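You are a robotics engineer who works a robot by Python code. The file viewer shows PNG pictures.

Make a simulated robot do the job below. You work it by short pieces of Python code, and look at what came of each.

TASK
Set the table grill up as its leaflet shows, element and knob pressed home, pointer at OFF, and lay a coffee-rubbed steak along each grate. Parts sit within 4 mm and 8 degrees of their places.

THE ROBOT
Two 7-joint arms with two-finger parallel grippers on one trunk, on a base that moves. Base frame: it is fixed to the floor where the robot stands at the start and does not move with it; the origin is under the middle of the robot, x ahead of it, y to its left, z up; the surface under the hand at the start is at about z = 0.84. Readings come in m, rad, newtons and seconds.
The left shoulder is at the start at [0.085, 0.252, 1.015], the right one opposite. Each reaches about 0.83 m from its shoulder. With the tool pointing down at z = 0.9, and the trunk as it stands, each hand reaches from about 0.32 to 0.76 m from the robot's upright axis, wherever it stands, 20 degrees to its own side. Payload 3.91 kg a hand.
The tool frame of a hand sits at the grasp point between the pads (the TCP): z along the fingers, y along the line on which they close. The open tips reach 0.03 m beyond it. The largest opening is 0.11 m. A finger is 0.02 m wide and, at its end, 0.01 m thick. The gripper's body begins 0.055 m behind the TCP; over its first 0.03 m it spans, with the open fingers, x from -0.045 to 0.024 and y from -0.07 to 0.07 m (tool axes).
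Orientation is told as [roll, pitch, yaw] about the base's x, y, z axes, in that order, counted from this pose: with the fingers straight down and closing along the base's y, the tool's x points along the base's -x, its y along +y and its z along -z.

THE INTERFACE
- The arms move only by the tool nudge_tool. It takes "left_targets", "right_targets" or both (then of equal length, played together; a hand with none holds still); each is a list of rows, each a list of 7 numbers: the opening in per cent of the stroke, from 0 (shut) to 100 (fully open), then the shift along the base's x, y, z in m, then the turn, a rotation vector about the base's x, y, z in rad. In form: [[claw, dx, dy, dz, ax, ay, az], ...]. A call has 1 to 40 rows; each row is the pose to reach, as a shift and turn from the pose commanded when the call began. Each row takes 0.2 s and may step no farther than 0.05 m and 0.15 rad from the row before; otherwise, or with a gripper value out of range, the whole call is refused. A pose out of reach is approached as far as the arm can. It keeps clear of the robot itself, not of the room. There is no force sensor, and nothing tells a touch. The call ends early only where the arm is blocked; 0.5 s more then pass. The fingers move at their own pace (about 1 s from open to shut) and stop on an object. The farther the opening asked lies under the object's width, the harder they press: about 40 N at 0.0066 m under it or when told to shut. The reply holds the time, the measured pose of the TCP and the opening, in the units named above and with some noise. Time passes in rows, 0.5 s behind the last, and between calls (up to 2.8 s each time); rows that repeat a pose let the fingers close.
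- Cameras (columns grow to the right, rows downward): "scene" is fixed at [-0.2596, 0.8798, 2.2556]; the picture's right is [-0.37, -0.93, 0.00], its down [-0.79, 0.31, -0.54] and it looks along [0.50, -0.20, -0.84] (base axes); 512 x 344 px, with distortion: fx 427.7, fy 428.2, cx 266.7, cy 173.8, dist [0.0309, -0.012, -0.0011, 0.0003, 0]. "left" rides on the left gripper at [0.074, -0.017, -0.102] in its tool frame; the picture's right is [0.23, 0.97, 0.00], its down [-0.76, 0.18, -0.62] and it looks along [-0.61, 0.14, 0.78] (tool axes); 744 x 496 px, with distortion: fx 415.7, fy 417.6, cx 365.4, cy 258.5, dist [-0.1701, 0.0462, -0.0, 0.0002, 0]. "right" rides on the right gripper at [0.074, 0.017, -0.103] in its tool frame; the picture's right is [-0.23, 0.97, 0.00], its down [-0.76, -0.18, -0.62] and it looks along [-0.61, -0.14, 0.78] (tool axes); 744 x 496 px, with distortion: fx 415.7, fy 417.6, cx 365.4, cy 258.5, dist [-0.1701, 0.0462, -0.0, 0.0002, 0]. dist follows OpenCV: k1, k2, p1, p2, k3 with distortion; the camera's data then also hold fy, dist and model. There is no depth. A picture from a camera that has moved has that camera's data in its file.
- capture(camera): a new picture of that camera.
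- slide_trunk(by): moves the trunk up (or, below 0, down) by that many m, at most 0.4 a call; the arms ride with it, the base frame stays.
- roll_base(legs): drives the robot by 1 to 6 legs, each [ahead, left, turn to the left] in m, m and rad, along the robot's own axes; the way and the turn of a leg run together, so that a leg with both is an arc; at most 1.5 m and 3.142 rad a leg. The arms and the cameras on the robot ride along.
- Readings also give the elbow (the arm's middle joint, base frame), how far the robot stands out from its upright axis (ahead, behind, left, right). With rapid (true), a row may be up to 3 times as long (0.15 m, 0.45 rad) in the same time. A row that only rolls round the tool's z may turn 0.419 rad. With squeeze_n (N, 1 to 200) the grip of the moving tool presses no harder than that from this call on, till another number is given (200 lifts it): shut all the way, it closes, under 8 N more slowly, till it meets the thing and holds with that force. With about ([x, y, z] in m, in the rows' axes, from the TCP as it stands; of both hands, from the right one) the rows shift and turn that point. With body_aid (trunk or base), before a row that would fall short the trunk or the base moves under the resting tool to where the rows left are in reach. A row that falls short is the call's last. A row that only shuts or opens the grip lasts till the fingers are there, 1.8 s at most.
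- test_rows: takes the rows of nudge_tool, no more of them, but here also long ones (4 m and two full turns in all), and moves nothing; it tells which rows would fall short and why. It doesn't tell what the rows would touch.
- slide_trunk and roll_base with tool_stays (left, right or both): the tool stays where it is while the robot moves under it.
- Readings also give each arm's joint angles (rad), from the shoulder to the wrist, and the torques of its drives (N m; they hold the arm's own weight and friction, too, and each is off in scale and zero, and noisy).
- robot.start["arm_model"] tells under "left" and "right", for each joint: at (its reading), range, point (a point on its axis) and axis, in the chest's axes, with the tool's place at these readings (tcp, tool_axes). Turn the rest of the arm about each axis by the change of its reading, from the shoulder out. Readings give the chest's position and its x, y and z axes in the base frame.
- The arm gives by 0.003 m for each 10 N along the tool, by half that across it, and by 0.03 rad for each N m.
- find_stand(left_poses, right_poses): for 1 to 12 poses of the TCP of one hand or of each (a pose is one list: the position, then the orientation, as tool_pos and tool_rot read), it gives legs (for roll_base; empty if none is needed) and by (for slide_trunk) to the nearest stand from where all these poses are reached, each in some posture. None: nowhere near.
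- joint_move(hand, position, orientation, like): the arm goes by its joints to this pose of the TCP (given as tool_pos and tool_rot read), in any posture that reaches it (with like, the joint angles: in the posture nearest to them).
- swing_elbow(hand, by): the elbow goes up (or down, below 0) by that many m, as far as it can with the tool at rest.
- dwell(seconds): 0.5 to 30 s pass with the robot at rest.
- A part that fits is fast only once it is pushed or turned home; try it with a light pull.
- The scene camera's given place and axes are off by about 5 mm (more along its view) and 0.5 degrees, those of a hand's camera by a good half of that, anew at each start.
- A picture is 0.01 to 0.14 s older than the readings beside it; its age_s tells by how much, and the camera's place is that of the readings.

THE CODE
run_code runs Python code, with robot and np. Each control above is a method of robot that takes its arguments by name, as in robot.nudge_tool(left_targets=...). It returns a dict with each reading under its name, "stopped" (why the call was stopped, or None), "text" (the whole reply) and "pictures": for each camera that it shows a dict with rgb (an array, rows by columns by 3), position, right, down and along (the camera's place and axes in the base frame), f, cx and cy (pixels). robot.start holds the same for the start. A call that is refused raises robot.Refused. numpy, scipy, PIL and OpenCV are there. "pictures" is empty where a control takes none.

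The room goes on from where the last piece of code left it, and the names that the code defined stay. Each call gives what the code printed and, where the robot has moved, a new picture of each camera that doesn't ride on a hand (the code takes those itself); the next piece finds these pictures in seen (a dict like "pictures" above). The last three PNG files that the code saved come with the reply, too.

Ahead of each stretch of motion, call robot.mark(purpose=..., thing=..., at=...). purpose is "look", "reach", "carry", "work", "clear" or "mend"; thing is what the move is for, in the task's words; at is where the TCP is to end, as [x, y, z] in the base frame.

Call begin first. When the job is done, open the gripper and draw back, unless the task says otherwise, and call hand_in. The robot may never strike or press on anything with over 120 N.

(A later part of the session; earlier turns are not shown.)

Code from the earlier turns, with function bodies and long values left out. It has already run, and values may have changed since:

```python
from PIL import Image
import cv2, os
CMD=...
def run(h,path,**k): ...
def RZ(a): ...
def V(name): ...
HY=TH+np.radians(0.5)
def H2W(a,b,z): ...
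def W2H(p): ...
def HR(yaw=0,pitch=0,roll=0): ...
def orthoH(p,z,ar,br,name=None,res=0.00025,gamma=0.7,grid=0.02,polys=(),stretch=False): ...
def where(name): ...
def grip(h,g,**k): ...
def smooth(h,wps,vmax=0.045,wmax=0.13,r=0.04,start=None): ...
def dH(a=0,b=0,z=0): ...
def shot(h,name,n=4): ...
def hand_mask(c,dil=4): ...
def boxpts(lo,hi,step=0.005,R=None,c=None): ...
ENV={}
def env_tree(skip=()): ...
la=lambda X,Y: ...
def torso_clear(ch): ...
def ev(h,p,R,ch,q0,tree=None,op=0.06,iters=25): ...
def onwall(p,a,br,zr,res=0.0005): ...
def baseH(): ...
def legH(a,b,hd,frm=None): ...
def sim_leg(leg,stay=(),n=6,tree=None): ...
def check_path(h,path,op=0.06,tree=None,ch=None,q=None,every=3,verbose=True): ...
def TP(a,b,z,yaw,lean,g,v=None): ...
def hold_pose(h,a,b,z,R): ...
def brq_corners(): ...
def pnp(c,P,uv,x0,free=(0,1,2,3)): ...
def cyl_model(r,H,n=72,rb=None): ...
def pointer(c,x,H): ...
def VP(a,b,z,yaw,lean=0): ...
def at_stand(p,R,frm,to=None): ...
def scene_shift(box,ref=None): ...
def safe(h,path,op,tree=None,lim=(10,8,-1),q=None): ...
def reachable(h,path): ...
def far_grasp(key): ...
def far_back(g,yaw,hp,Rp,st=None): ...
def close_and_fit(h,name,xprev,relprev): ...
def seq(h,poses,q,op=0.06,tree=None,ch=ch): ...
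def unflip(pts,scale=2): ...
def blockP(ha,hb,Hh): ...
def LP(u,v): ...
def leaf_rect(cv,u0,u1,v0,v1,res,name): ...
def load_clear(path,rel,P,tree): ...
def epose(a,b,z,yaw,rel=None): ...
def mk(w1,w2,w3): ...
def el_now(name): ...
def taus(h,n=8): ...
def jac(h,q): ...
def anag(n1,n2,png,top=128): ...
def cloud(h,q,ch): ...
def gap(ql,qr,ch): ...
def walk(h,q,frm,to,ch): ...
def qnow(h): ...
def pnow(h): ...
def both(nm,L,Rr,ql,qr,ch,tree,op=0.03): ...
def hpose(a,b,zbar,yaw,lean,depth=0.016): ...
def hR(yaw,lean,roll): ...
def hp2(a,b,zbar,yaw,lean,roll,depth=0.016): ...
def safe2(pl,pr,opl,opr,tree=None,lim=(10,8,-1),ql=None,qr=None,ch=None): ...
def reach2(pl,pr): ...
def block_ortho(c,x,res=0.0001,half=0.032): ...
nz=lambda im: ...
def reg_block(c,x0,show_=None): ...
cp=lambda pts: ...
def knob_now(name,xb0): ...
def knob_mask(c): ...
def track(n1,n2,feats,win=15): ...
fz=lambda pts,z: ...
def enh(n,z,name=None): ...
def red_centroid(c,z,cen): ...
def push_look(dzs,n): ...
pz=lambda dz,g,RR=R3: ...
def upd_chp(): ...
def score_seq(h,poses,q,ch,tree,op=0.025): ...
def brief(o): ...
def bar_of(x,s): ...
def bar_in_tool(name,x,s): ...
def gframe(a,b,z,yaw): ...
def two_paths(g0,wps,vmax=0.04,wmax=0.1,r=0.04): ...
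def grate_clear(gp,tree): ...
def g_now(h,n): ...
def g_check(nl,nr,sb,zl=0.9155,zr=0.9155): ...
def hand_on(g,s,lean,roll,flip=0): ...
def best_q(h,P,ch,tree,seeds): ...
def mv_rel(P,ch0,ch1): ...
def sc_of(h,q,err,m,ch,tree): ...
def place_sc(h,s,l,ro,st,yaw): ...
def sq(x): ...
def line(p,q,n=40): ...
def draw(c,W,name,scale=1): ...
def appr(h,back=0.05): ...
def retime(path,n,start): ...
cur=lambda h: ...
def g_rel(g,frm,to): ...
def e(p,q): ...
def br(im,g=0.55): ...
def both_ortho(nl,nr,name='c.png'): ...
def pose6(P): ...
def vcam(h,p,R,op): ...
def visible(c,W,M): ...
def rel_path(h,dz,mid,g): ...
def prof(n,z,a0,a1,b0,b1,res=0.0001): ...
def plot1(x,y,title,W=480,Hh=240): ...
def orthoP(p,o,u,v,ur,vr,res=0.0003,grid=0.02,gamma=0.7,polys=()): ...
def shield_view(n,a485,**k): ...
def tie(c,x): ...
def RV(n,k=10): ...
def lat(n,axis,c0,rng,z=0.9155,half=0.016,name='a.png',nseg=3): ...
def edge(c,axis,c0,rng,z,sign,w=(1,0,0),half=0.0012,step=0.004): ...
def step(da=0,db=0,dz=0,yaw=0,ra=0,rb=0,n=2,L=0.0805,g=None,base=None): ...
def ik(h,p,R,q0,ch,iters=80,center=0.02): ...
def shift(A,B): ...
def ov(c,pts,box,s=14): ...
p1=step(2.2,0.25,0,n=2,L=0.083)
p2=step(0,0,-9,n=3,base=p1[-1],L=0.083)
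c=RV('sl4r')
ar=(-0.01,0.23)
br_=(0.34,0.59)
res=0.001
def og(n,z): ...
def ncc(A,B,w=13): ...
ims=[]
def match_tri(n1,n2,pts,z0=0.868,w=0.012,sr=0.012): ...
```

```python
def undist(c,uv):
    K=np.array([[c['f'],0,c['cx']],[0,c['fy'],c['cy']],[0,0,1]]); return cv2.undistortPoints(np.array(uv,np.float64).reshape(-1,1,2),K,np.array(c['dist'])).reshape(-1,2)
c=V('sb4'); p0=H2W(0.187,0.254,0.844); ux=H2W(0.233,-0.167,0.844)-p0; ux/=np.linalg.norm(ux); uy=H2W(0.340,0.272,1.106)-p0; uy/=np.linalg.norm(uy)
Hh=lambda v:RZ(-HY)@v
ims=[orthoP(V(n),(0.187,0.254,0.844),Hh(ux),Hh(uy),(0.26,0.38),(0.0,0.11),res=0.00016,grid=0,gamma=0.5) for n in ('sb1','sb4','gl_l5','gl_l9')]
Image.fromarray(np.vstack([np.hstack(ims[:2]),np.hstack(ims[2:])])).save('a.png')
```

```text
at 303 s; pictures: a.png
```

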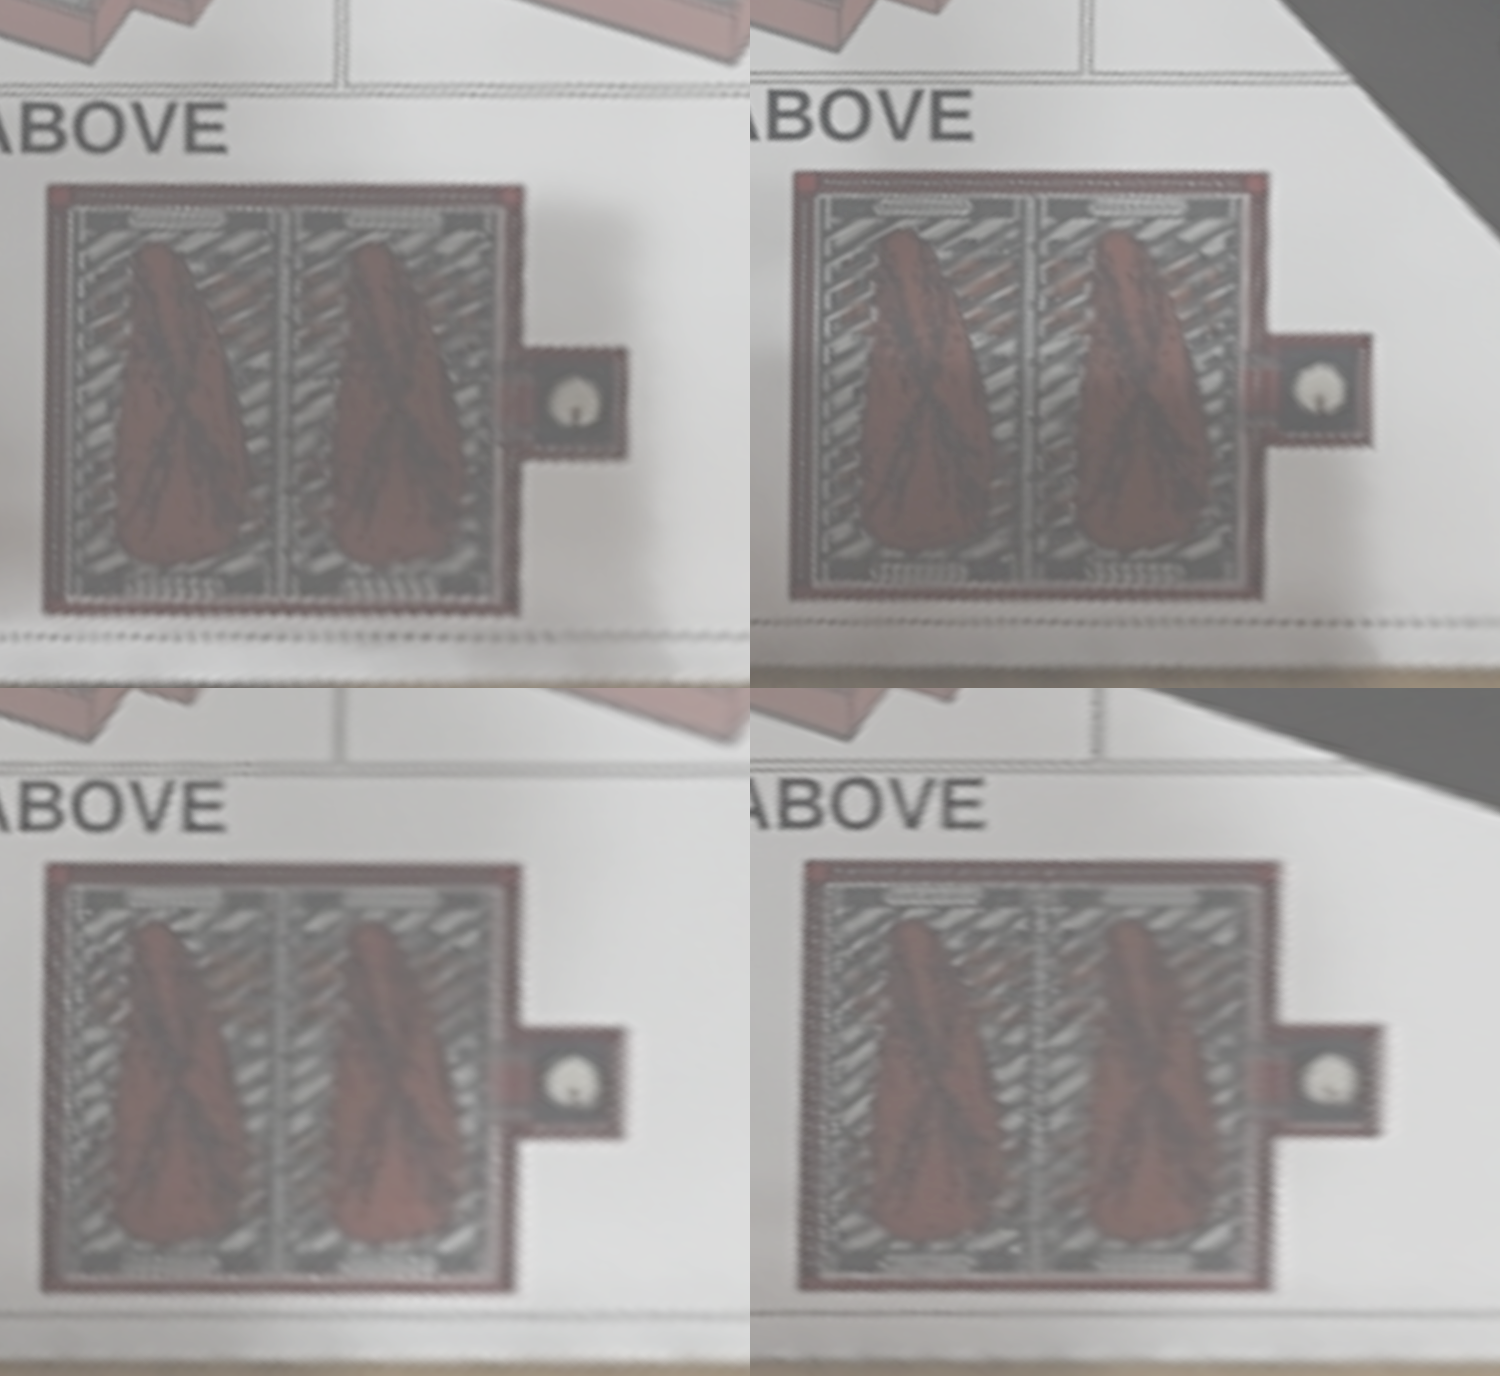

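```python
ENV['shL']=ENV['shR']*np.array([1,-1,1]); ENV['steaks']=np.vstack([boxpts((0.012,0.375,0.843),(0.09,0.575,0.88),0.008),boxpts((0.11,0.38,0.843),(0.19,0.58,0.88),0.008)]); TREE=env_tree()
p0=CMD['left']['p']+np.array([0,0,0.0015]); R0=CMD['left']['R']
pg,Rg=VP(0.150,0.494,0.965,-92); pg=pg+dH(0.0005,0.0008,-0.0025)
op=[(p0,R0,20)]*3
path=smooth('left',[(p0+np.array([0,0,0.062]),R0,20,0.025),(H2W(0.02,0.22,1.04),HR(-20),20,0.048),(pg+np.array([0,0,0.03]),Rg,85,0.048),(pg,Rg,85,0.03)],start=dict(p=p0,R=R0,g=20),r=0.02)
safe('left',path[:5],0.023); safe('left',path[4:],0.094,q=safe.q); print(len(path),[x[2] for x in path])
if reachable('left',op+path):
    robot.mark(purpose='clear',thing='left side shield',at=[float(x) for x in p0+np.array([0,0,0.06])])
    r=run('left',op+path[:3])
    robot.mark(purpose='reach',thing='coffee-rubbed steak',at=[float(x) for x in H2W(0.150,0.494,0.885)])
    r=run('left',path[3:]); a=shot('left','st1',8); where('st1'); print(r.get('stopped')); c=RV('st1r')
    Image.fromarray(np.hstack([br(a['rgb'],0.7),br(c['rgb'],0.6)])).save('a.png')
    orthoH(V('st1'),0.868,(0.0,0.23),(0.35,0.60),'b.png',res=0.00025,grid=0.01,gamma=0.7)
```

```text
safe {'arm': (117, 'shL', 0), 'body': (69, 'shL', 0), 'fing': (8, 'shL', 0), 'self': 76, 'm': 0.21, 'err': 0}
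safe {'arm': (167, 'shL', 0), 'body': (107, 'shL', 0), 'fing': (25, 'shL', 0), 'self': 140, 'm': 0.18, 'err': 0}
16 [20, 20, 20, 20, 20, 85, 85, 85, 85, 85, 85, 85, 85, 85, 85, 85]
left pos [0.4056 0.6265 1.0389] rpy [-0.004 -0.002  0.253] w 0.0221 err mm [-1.  -0.9 -0. ] deg [-0.21 -0.13 -0.11]
   q [ 2.215  1.019 -1.251  2.238  1.892 -1.855  1.363] tau [11.12 -1.56  6.52 -1.45  0.09 -0.1  -0.13]
left pos [0.451  0.9936 0.9611] rpy [ 0.002  0.004 -1.293] w 0.094 err mm [-0.4 -3.9 -1.4] deg [ 0.25 -0.05 -0.08]
   q [ 1.913  1.307 -1.168  1.3    1.459 -1.78  -1.487] tau [10.85  3.66  7.63  1.39  0.03  0.03 -0.16]
st1 tool(cam) H [149.2 492.9 963.7] rpy [  0.06   0.14 -92.17] minus reading [0.3 1.7 2.6] minus cmd [-1.3 -1.9  1.2]
None
at 308 s; pictures: scene, a.png, b.png
```

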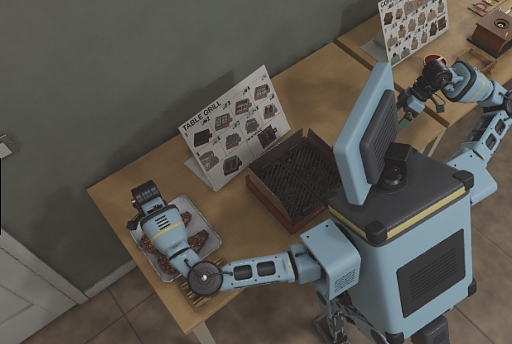

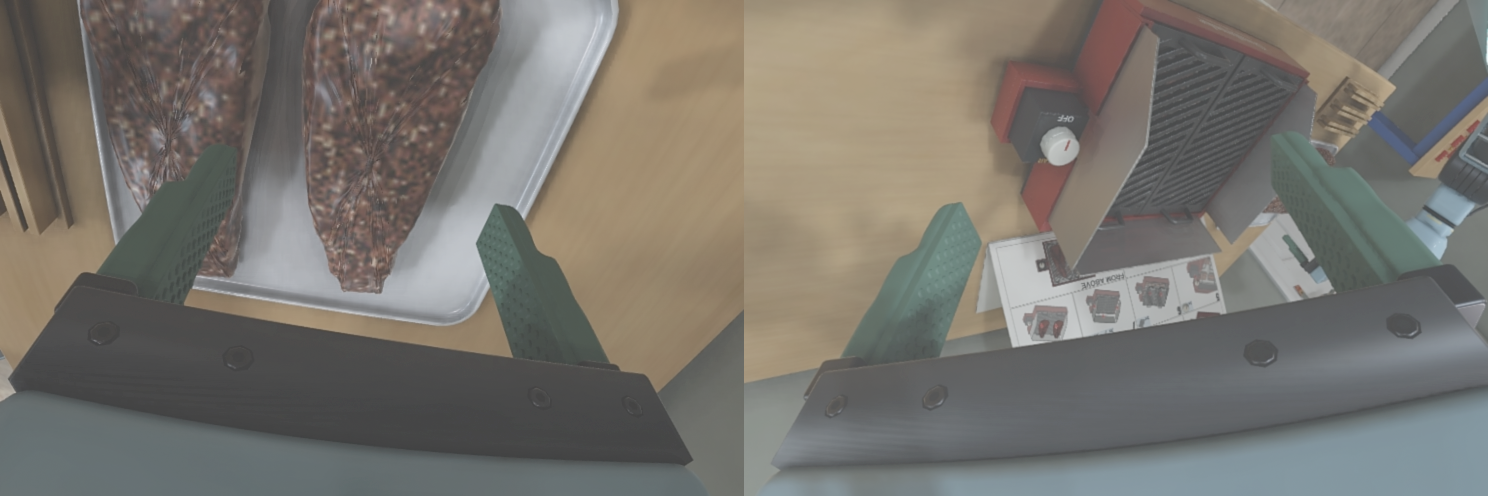

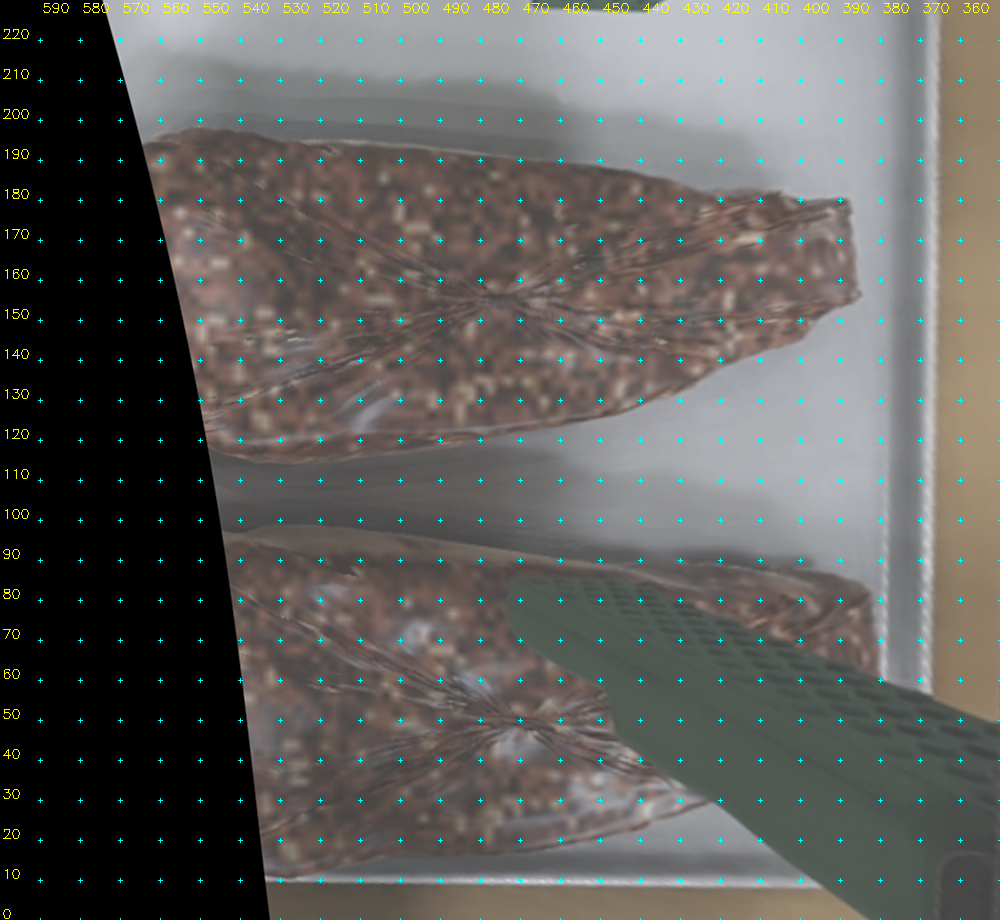

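```python
pg,Rg=VP(0.1555,0.494,0.881,-88); pg=pg+dH(0.0008,0.0008,-0.002)
path=smooth('left',[(pg+np.array([0,0,0.04]),Rg,80,0.025),(pg,Rg,80,0.015)],r=0.008)
if reachable('left',path):
    r=run('left',path); a=shot('left','st2',8); where('st2')
    Image.fromarray(cv2.resize(br(a['rgb'],0.7),None,fx=1.7,fy=1.7,interpolation=cv2.INTER_CUBIC)).save('a.png')
```

```text
left pos [0.4574 0.9978 0.8786] rpy [-0.001  0.003 -1.227] w 0.088 err mm [ 0.5 -1.5 -0.4] deg [ 0.14  0.11 -0.3 ]
   q [ 1.826  1.302 -1.321  1.274  1.503 -1.546 -1.429] tau [10.66  4.47  7.67  0.84  0.14  0.04 -0.08]
st2 tool(cam) H [155.1 492.7 881. ] rpy [ -0.05   0.17 -88.39] minus reading [-1.2 -0.6  2.4] minus cmd [-1.2 -2.1  2. ]
at 309 s; pictures: scene, a.png
```

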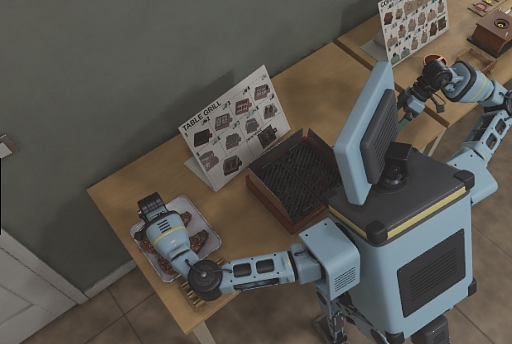

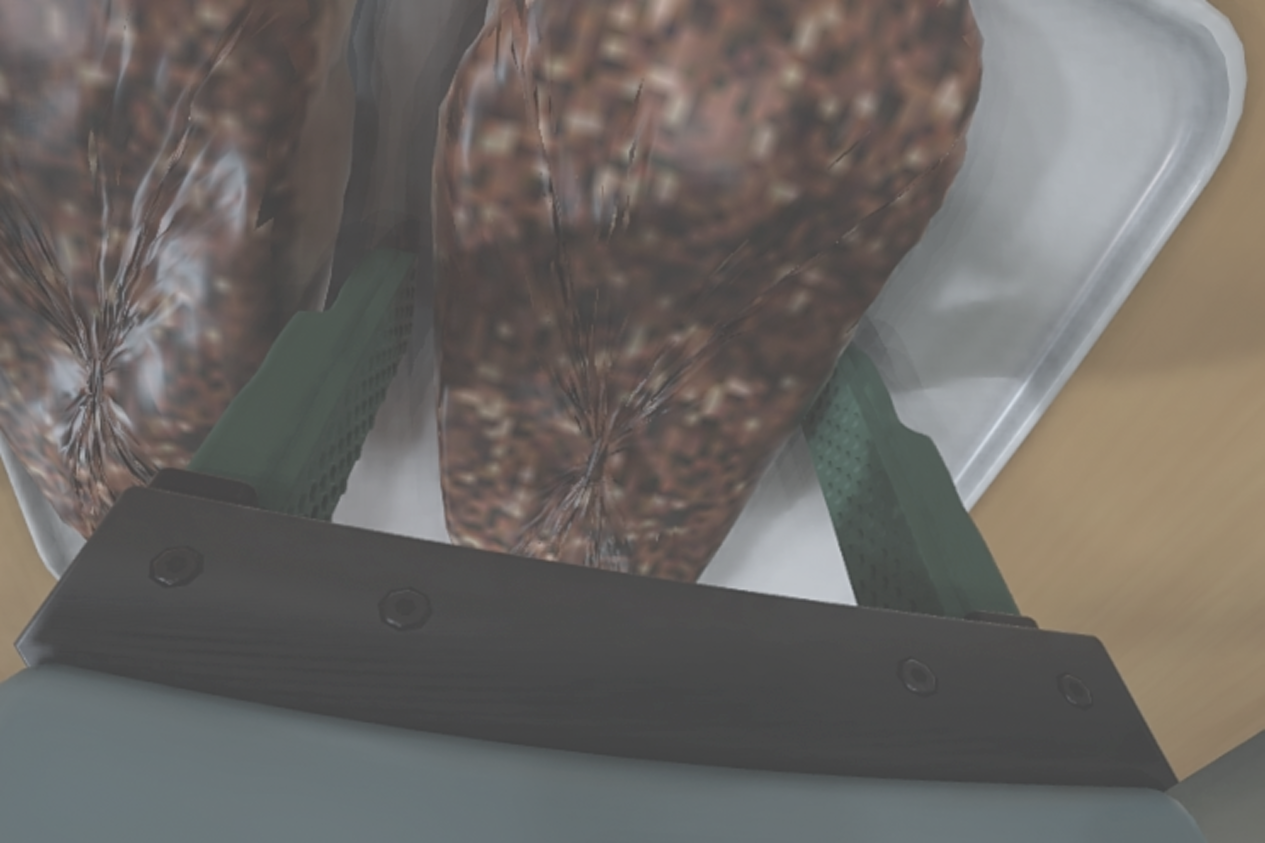

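```python
r=grip('left',0,squeeze_n=18); a=shot('left','st3',6); where('st3')
robot.mark(purpose='carry',thing='coffee-rubbed steak',at=[float(x) for x in H2W(-0.014,-0.0695,0.951)])
p=CMD['left']['p']; R=CMD['left']['R']
if 0.06<r['left_gripper_width']<0.086:
    r=run('left',smooth('left',[(p+np.array([0,0,0.045]),R,0,0.015)])); b=shot('left','st4',6); where('st4')
    Image.fromarray(np.hstack([br(a['rgb'],0.7),br(b['rgb'],0.7)])).save('a.png')
    print(shift(a['rgb'][20:300,280:480],b['rgb'][20:300,280:480]))
```

```text
left pos [0.4573 0.9977 0.8787] rpy [ 0.     0.003 -1.218] w 0.0809 err mm [ 0.4 -1.6 -0.3] deg [0.16 0.06 0.21]
   q [ 1.826  1.302 -1.321  1.274  1.503 -1.546 -1.421] tau [11.15  4.69  7.89  1.27  0.14  0.13 -0.15]
st3 tool(cam) H [155.3 492.3 881.2] rpy [ -0.02   0.15 -87.96] minus reading [-0.8 -0.9  2.5] minus cmd [-1.  -2.5  2.2]
left pos [0.4567 0.9989 0.9231] rpy [-0.002  0.003 -1.218] w 0.0809 err mm [-0.2 -0.4 -0.9] deg [0.12 0.17 0.21]
   q [ 1.895  1.3   -1.271  1.271  1.485 -1.665 -1.426] tau [12.87  2.67  8.95  0.94  0.08  0.   -0.13]
st4 tool(cam) H [156.  495.1 926.1] rpy [ -0.05   0.21 -87.97] minus reading [0.1 0.6 3. ] minus cmd [-0.3  0.3  2.1]
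[ 0.1  -0.28  0.93]
at 311 s; pictures: scene, a.png
```

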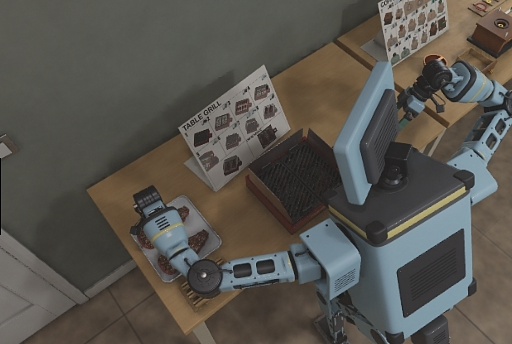

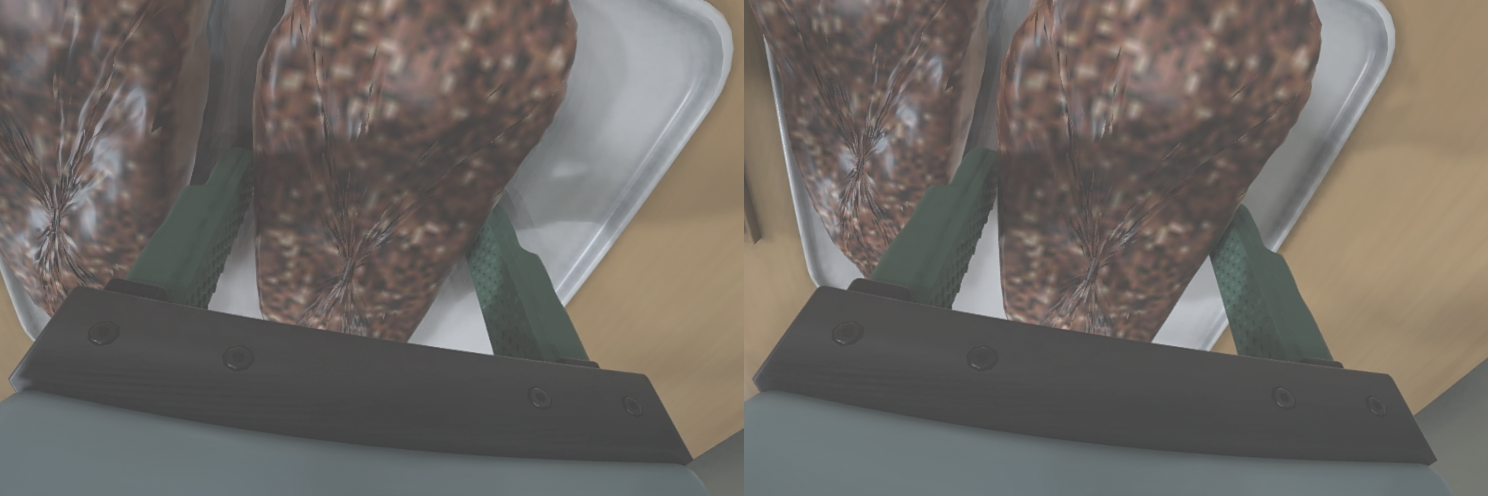

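```python
ENV['steaks']=boxpts((0.012,0.375,0.843),(0.092,0.575,0.878),0.008); TREE=env_tree()
orthoH(V('st3'),0.874,(0.10,0.21),(0.43,0.58),'b.png',res=0.00015,grid=0.01,gamma=0.7)
SK=boxpts((-0.114,-0.042,0.004),(0.088,0.042,0.038),0.008); SK=SK[np.abs(SK[:,1])<0.042-np.clip(-SK[:,0]-0.03,0,1)*0.2]
offp=dH(0.0,0,-0.0025)
path=smooth('left',[(H2W(0.125,0.44,1.02)+offp,HR(-78),0,0.04),(H2W(0.03,0.24,1.055)+offp,HR(-35),0,0.045),(H2W(-0.016,-0.0695,1.052)+offp,HR(2),0,0.045),(H2W(-0.014,-0.0695,0.988)+offp,HR(2),0,0.022)],r=0.04,wmax=0.11)
print(len(path),[ (lambda w:(round(w[0]*1000),str(w[1])))(load_clear([x],(np.zeros(3),np.eye(3)),SK,TREE)) for x in path])
safe2(path,[],0.081,0.11); print(reachable('left',path))
```

```text
20 [(42, 'steaks'), (73, 'steaks'), (96, 'steaks'), (102, 'leaflet'), (99, 'leaflet'), (100, 'leaflet'), (80, 'shL'), (59, 'shL'), (41, 'shL'), (27, 'shL'), (26, 'shL'), (26, 'shL'), (25, 'shL'), (28, 'shB'), (30, 'shB'), (34, 'shB'), (33, 'shB'), (29, 'shB'), (27, 'gR'), (9, 'gR')]
safe gap 147
   left {'arm': (117, 'shR', 19), 'body': (54, 'shR', 19), 'fing': (13, 'shR', 19), 'self': 78, 'm': 0.14, 'err': 0}
   right {'arm': (259, 'housing', 0), 'body': (273, 'shR', 0), 'fing': (200, 'shR', 0), 'self': 95, 'm': 0.25, 'err': 0}
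True
at 311 s; pictures: scene, b.png
```

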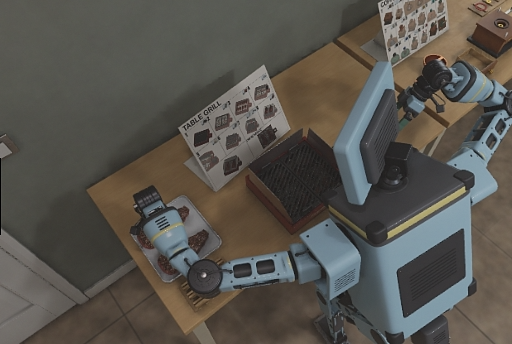

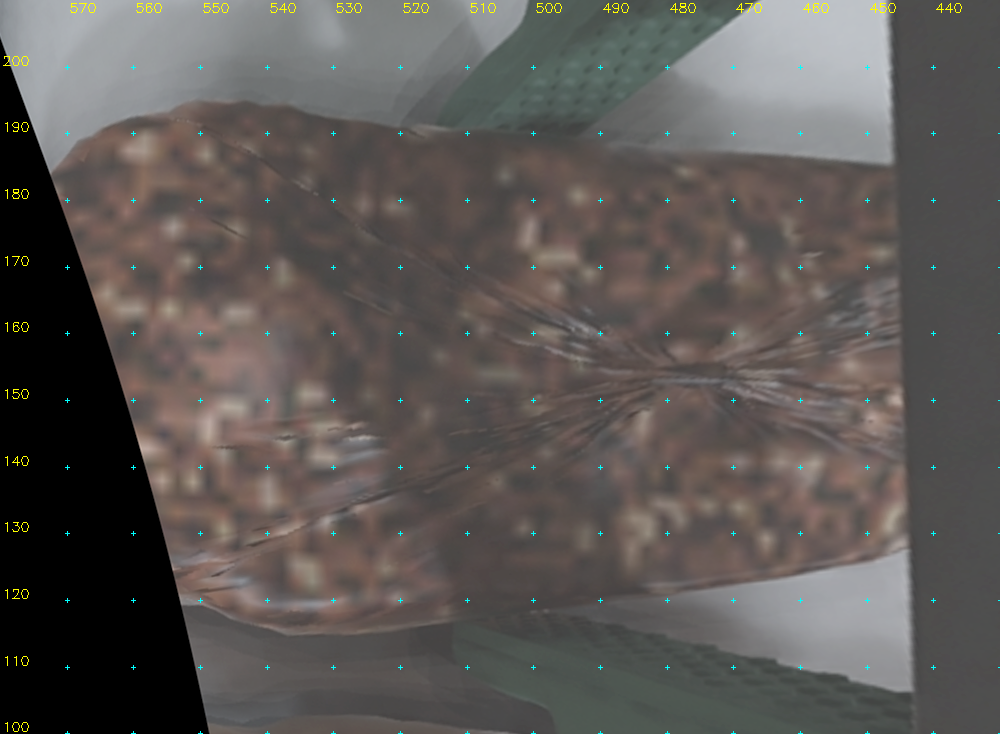

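```python
path=smooth('left',[(H2W(0.125,0.44,1.02)+offp,HR(-78),0,0.04),(H2W(0.03,0.24,1.055)+offp,HR(-35),0,0.045),(H2W(-0.016,-0.068,1.052)+offp,HR(2),0,0.045),(H2W(-0.015,-0.068,0.988)+offp,HR(2),0,0.022)],r=0.04,wmax=0.11)
r=run('left',path); print(r.get('stopped')); a=shot('left','st5',8); where('st5'); c=RV('st5r')
Image.fromarray(np.hstack([br(a['rgb'],0.7),br(c['rgb'],0.6)])).save('a.png')
print(shift(V('st3')['rgb'][20:300,280:480],a['rgb'][20:300,280:480]))
Image.fromarray(cv2.resize(br(c['rgb'][10:290,280:600],0.6),None,fx=4,fy=4,interpolation=cv2.INTER_CUBIC)).save('b.png')
```

```text
left pos [0.4689 0.4093 0.9839] rpy [0.    0.    0.343] w 0.0809 err mm [ 1.  -1.8 -1.6] deg [ 0.    0.   -0.35]
   q [ 2.073  0.309 -1.33   1.944  1.644 -1.796  1.82 ] tau [17.    0.23  9.45 -0.11  0.23 -0.04 -0.17]
None
st5 tool(cam) H [-14.  -71.1 987. ] rpy [-0.16  0.04  1.61] minus reading [ 0.7 -1.1  3.1] minus cmd [ 1.  -3.1  1.5]
[0.03 0.76 0.63]
at 315 s; pictures: scene, a.png, b.png
```

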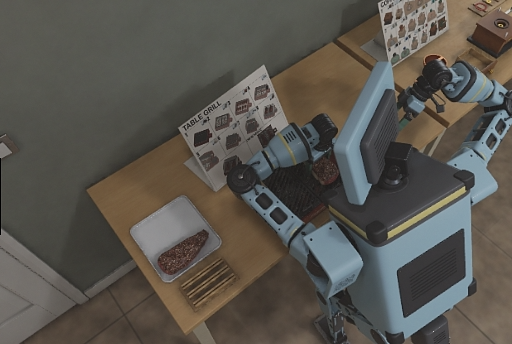

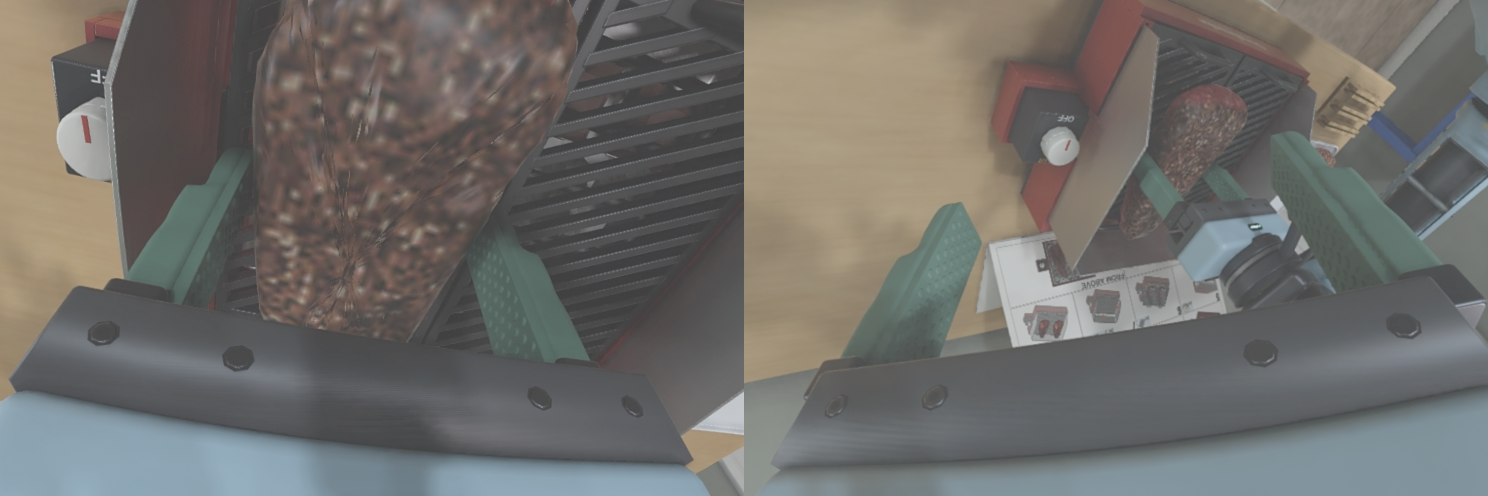

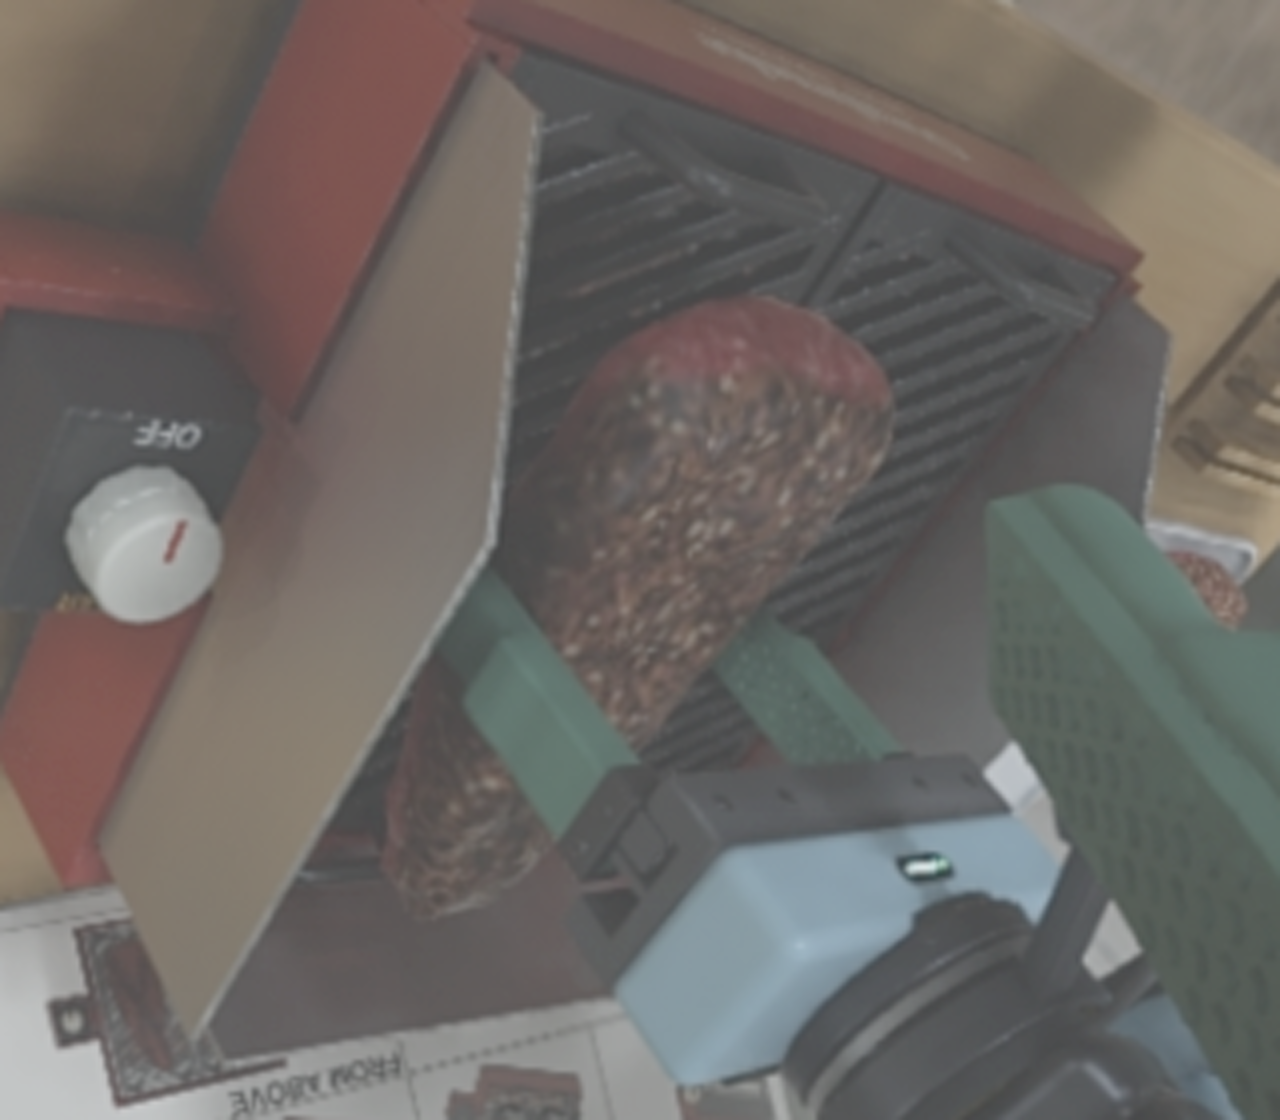

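```python
p1=step(-1.2,2.6,-24,yaw=0.3,n=2,L=0.02); p2=step(0,0,-14,n=3,base=p1[-1],L=0.02)
r=run('left',p1+p2); a=shot('left','st6',8); where('st6'); c=RV('st6r')
Image.fromarray(np.hstack([br(a['rgb'],0.7),br(c['rgb'],0.6)])).save('a.png')
print(shift(V('st5')['rgb'][20:300,280:480],a['rgb'][20:300,280:480]))
orthoH(V('st6'),0.9145,(-0.11,0.06),(-0.16,0.02),'b.png',res=0.0002,grid=0.01,gamma=0.55);
```

```text
left pos [0.4668 0.4132 0.9469] rpy [-0.001  0.     0.356] w 0.0809 err mm [ 0.8 -0.  -0.6] deg [-0.05 -0.02  0.1 ]
   q [ 2.059  0.337 -1.429  1.977  1.599 -1.703  1.827] tau [16.88  0.08  9.45 -0.5   0.18 -0.06 -0.18]
st6 tool(cam) H [-15.  -65.9 951. ] rpy [-0.02 -0.    2.05] minus reading [ 0.5 -0.3  4.1] minus cmd [ 1.2 -0.5  3.5]
[-0.02  0.19  0.84]
at 317 s; pictures: scene, a.png, b.png
```

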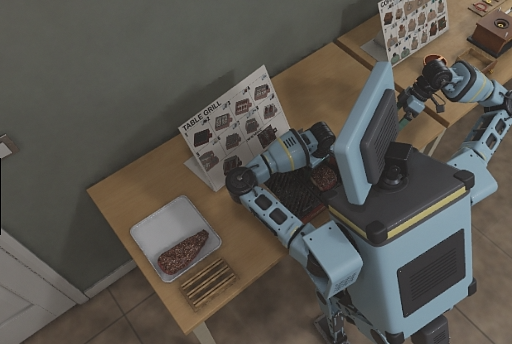

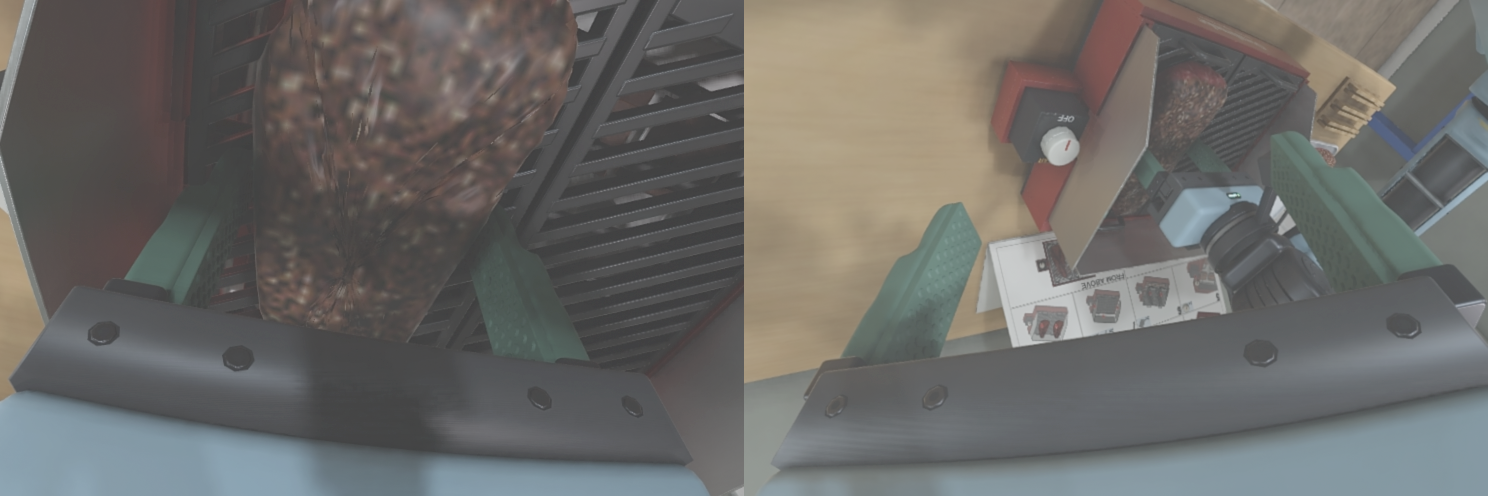

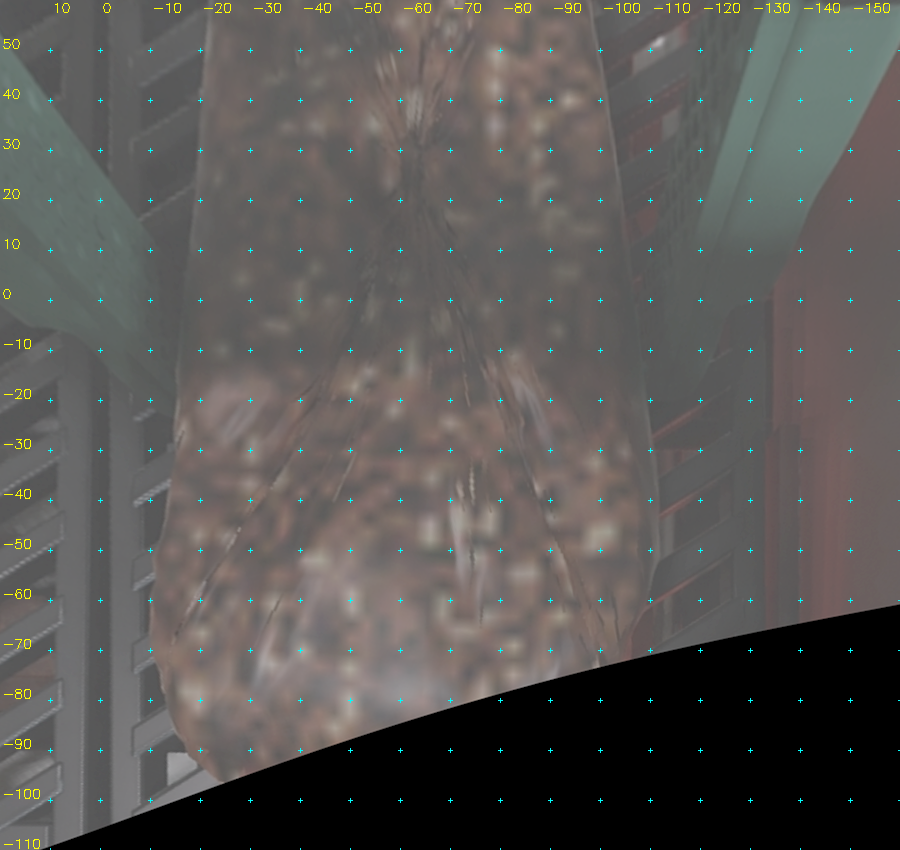

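```python
r=run('left',step(0,-1.3,-4,n=2,L=0.02)); a=shot('left','st7',6); where('st7')
print(shift(V('st6')['rgb'][20:300,280:480],a['rgb'][20:300,280:480]))
```

```text
left pos [0.4666 0.4122 0.9469] rpy [ 0.001 -0.002  0.354] w 0.0809 err mm [0.2 0.2 3.4] deg [ 0.09 -0.09 -0.02]
   q [ 2.058  0.335 -1.429  1.976  1.595 -1.703  1.829] tau [13.05 -1.95  6.74  0.51  0.15  0.72 -0.14]
st7 tool(cam) H [-16.7 -65.8 948.7] rpy [-0.02  0.05  2.16] minus reading [-0.7  0.7  1.8] minus cmd [-0.5  0.9  5.2]
[ 0.02 -0.1   1.  ]
at 317 s; pictures: scene
```

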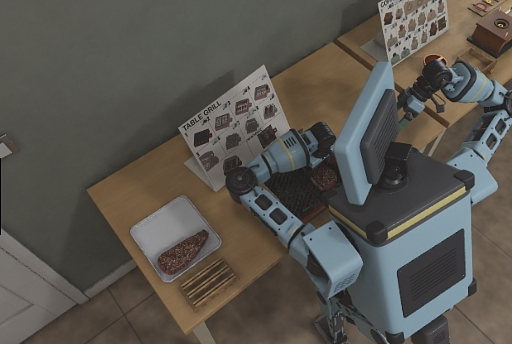

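```python
ENV['stR']=boxpts((-0.102,-0.113,0.913),(0.1,-0.028,0.946),0.008); TREE=env_tree()
p0=CMD['left']['p']+np.array([0,0,0.002]); R0=CMD['left']['R']
pg,Rg=VP(0.0535,0.488,0.94,-86.8); pg=pg+dH(0.001,0.0015,-0.002)
op=[(p0,R0,83)]*3
path=smooth('left',[(p0+np.array([0,0,0.095]),R0,83,0.03),(H2W(0.03,0.25,1.04),HR(-48),83,0.048),(pg+np.array([0,0,0.045]),Rg,80,0.048),(pg,Rg,80,0.03)],start=dict(p=p0,R=R0,g=83),r=0.025)
safe('left',path,0.092,tree=env_tree(('stR',))); print(len(path))
if reachable('left',op+path):
    robot.mark(purpose='clear',thing='coffee-rubbed steak',at=[float(x) for x in p0+np.array([0,0,0.09])])
    r=run('left',op+path[:3],squeeze_n=18); a=shot('left','st8',6); where('st8')
    orthoH(V('st8'),0.944,(-0.11,0.13),(-0.16,0.05),'c.png',res=0.00025,grid=0.01,gamma=0.55)
    robot.mark(purpose='reach',thing='second coffee-rubbed steak',at=[float(x) for x in H2W(0.0535,0.488,0.887)])
    r=run('left',path[3:]); a=shot('left','su1',8); where('su1'); print(r.get('stopped')); c=RV('su1r')
    Image.fromarray(np.hstack([br(a['rgb'],0.7),br(c['rgb'],0.6)])).save('a.png')
    Image.fromarray(np.vstack([orthoH(V('su1'),z,(-0.02,0.11),(0.36,0.58),None,res=0.0002,grid=0.01,gamma=0.7) for z in (0.874,0.854)])).save('b.png')
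```

```text
safe {'arm': (108, 'shR', 0), 'body': (45, 'shR', 0), 'fing': (10, 'shR', 0), 'self': 79, 'm': 0.16, 'err': 0}
17
left pos [0.4656 0.4147 1.0302] rpy [0.001 0.    0.354] w 0.0908 err mm [-0.3 -0.5 -0.1] deg [ 0.05  0.02 -0.02]
   q [ 2.21   0.328 -1.344  1.92   1.775 -1.777  1.815] tau [15.23 -0.93  8.05 -1.08  0.08 -0.04 -0.19]
st8 tool(cam) H [ -16.1  -62.8 1033.2] rpy [-0.13  0.06  2.19] minus reading [0.  1.1 3. ] minus cmd [-0.4  0.7  2.9]
left pos [0.3608 0.9632 0.9377] rpy [ 0.001  0.001 -1.201] w 0.088 err mm [-1.   0.4 -0.3] deg [ 0.07 -0.03 -0.01]
   q [ 1.705  1.632 -1.121  1.714  1.602 -1.63  -1.281] tau [ 6.08  6.01  8.21  0.34  0.16  0.06 -0.05]
su1 tool(cam) H [ 54.5 489.3 940.3] rpy [ -0.05   0.01 -86.93] minus reading [ 0.8 -0.9  2.6] minus cmd [ 0.  -0.2  2.3]
None
at 322 s; pictures: scene, c.png, a.png, b.png
```

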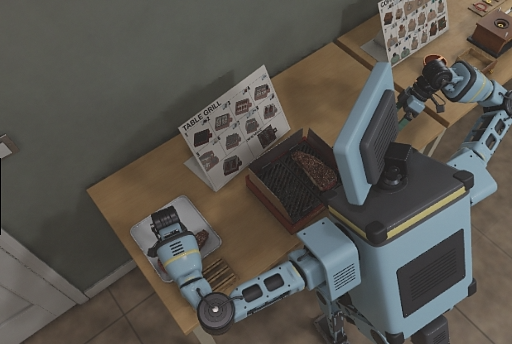

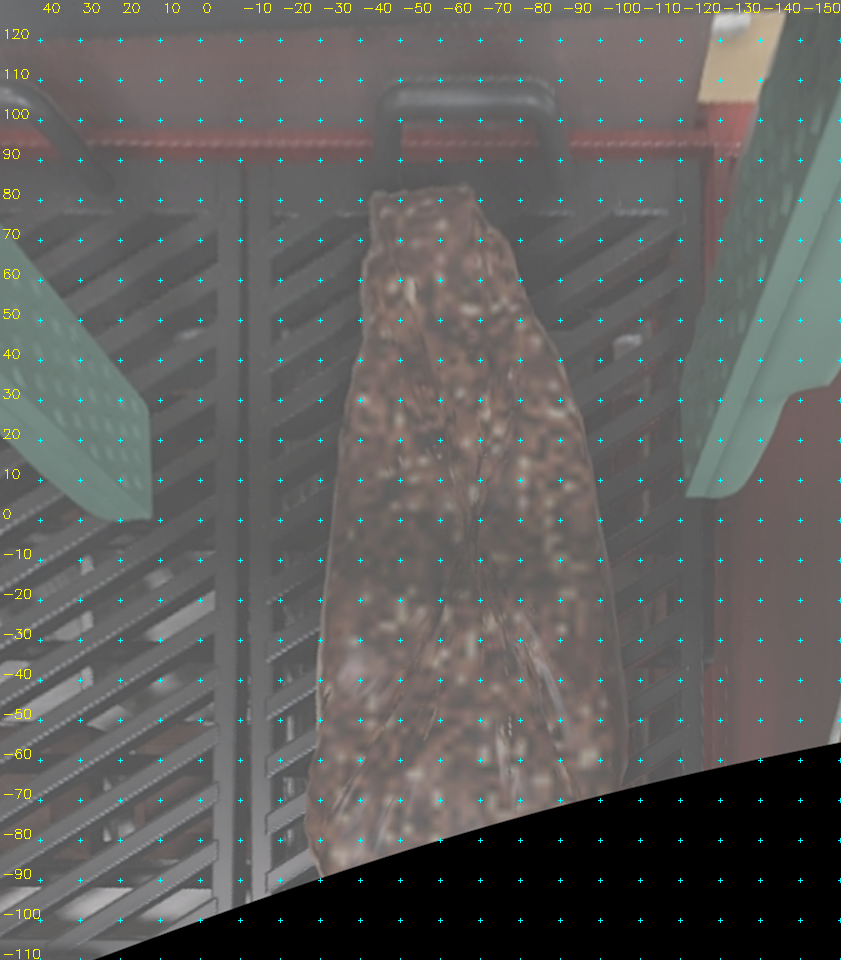

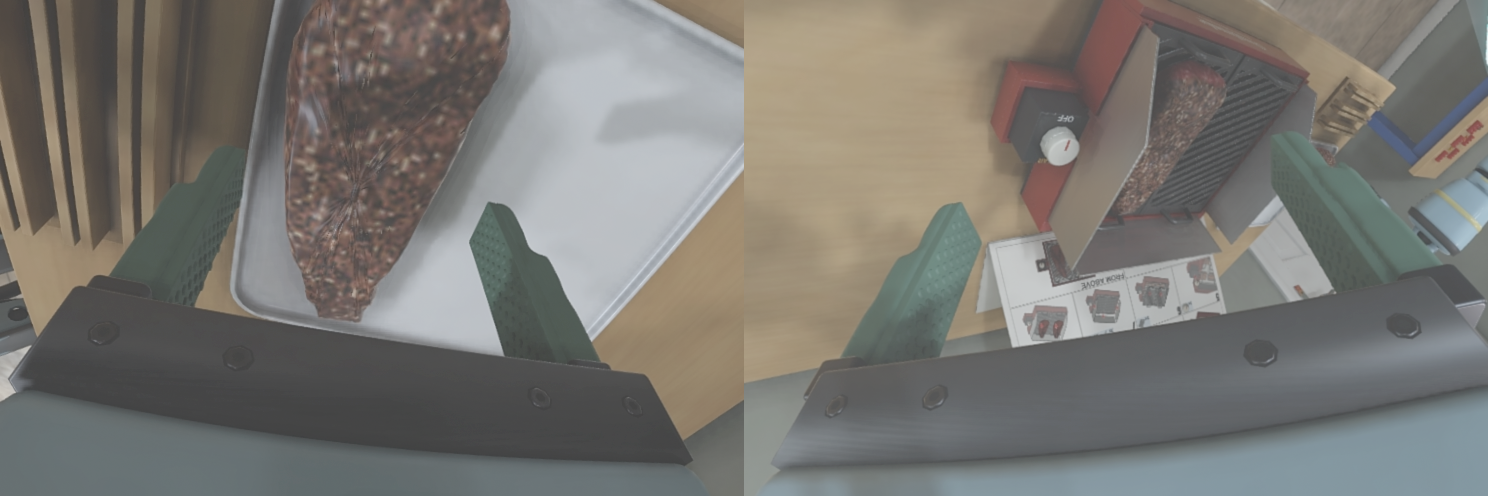

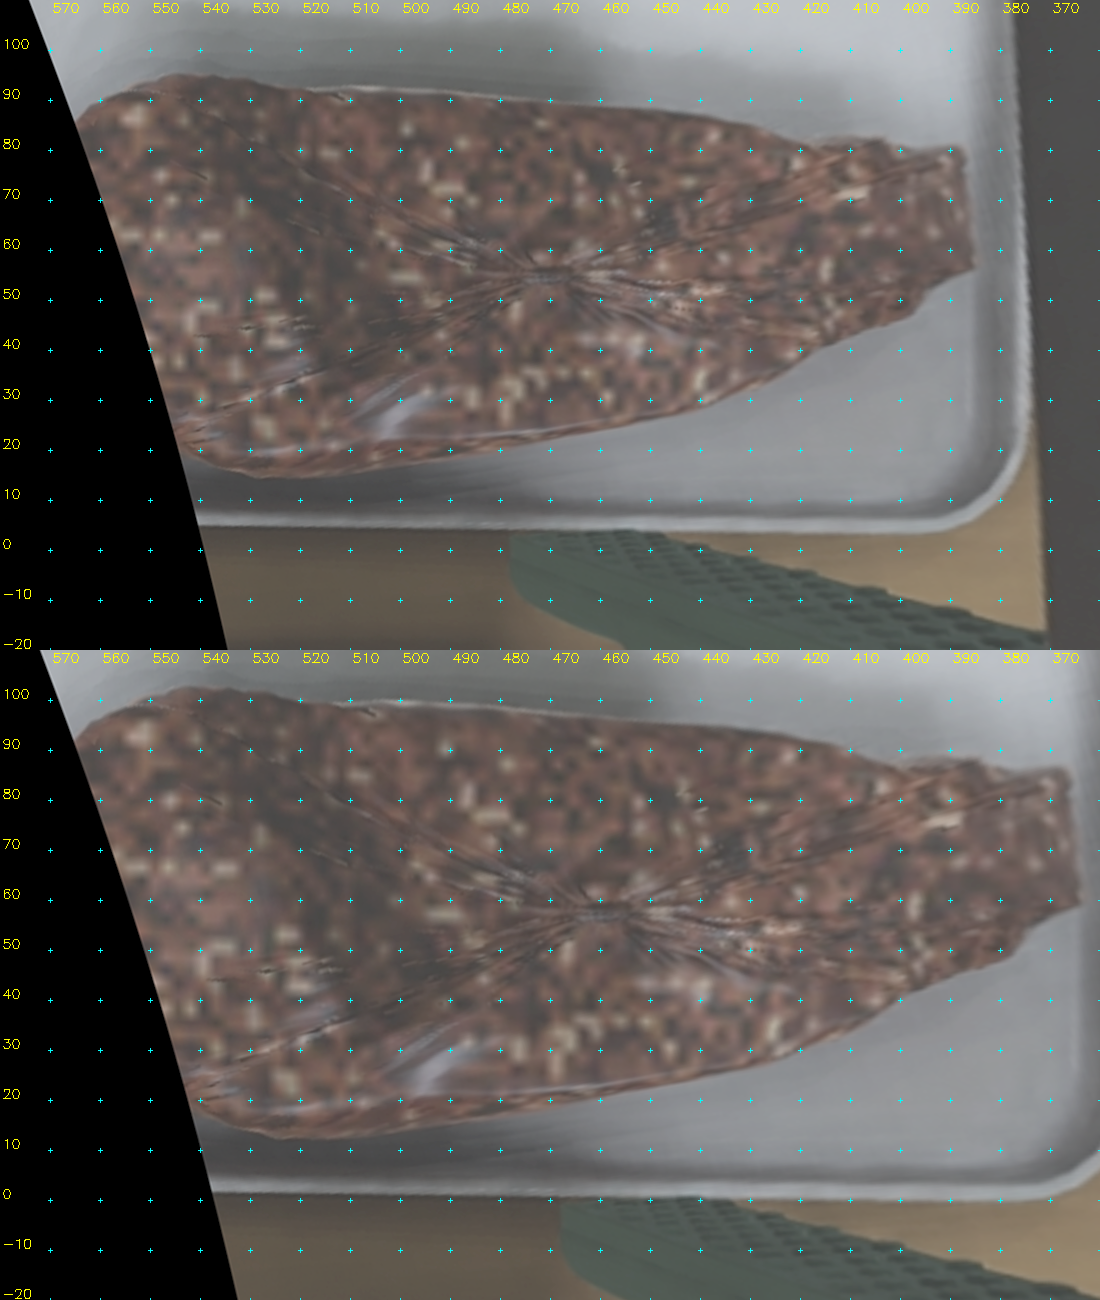

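```python
p=CMD['left']['p']+dH(0.002,-0.003,0.888-0.9403); R=CMD['left']['R']
path=smooth('left',[(p+np.array([0,0,0.025]),R,82,0.02),(p,R,82,0.012)],r=0.005)
r=run('left',path); a=shot('left','su2',8); where('su2')
Image.fromarray(cv2.resize(br(a['rgb'],0.7),None,fx=1.7,fy=1.7,interpolation=cv2.INTER_CUBIC)).save('a.png')
```

```text
left pos [0.3639 0.9601 0.885 ] rpy [ 0.     0.001 -1.203] w 0.0899 err mm [-0.7 -0.5 -0.7] deg [ 0.05  0.02 -0.13]
   q [ 1.62   1.621 -1.187  1.717  1.581 -1.482 -1.271] tau [ 7.02  8.2   8.2   0.44  0.16 -0.05 -0.18]
su2 tool(cam) H [ 56.3 486.2 888.2] rpy [ -0.12   0.06 -87.08] minus reading [ 0.6 -0.   3.2] minus cmd [-0.2 -0.3  2.5]
at 324 s; pictures: scene, a.png
```

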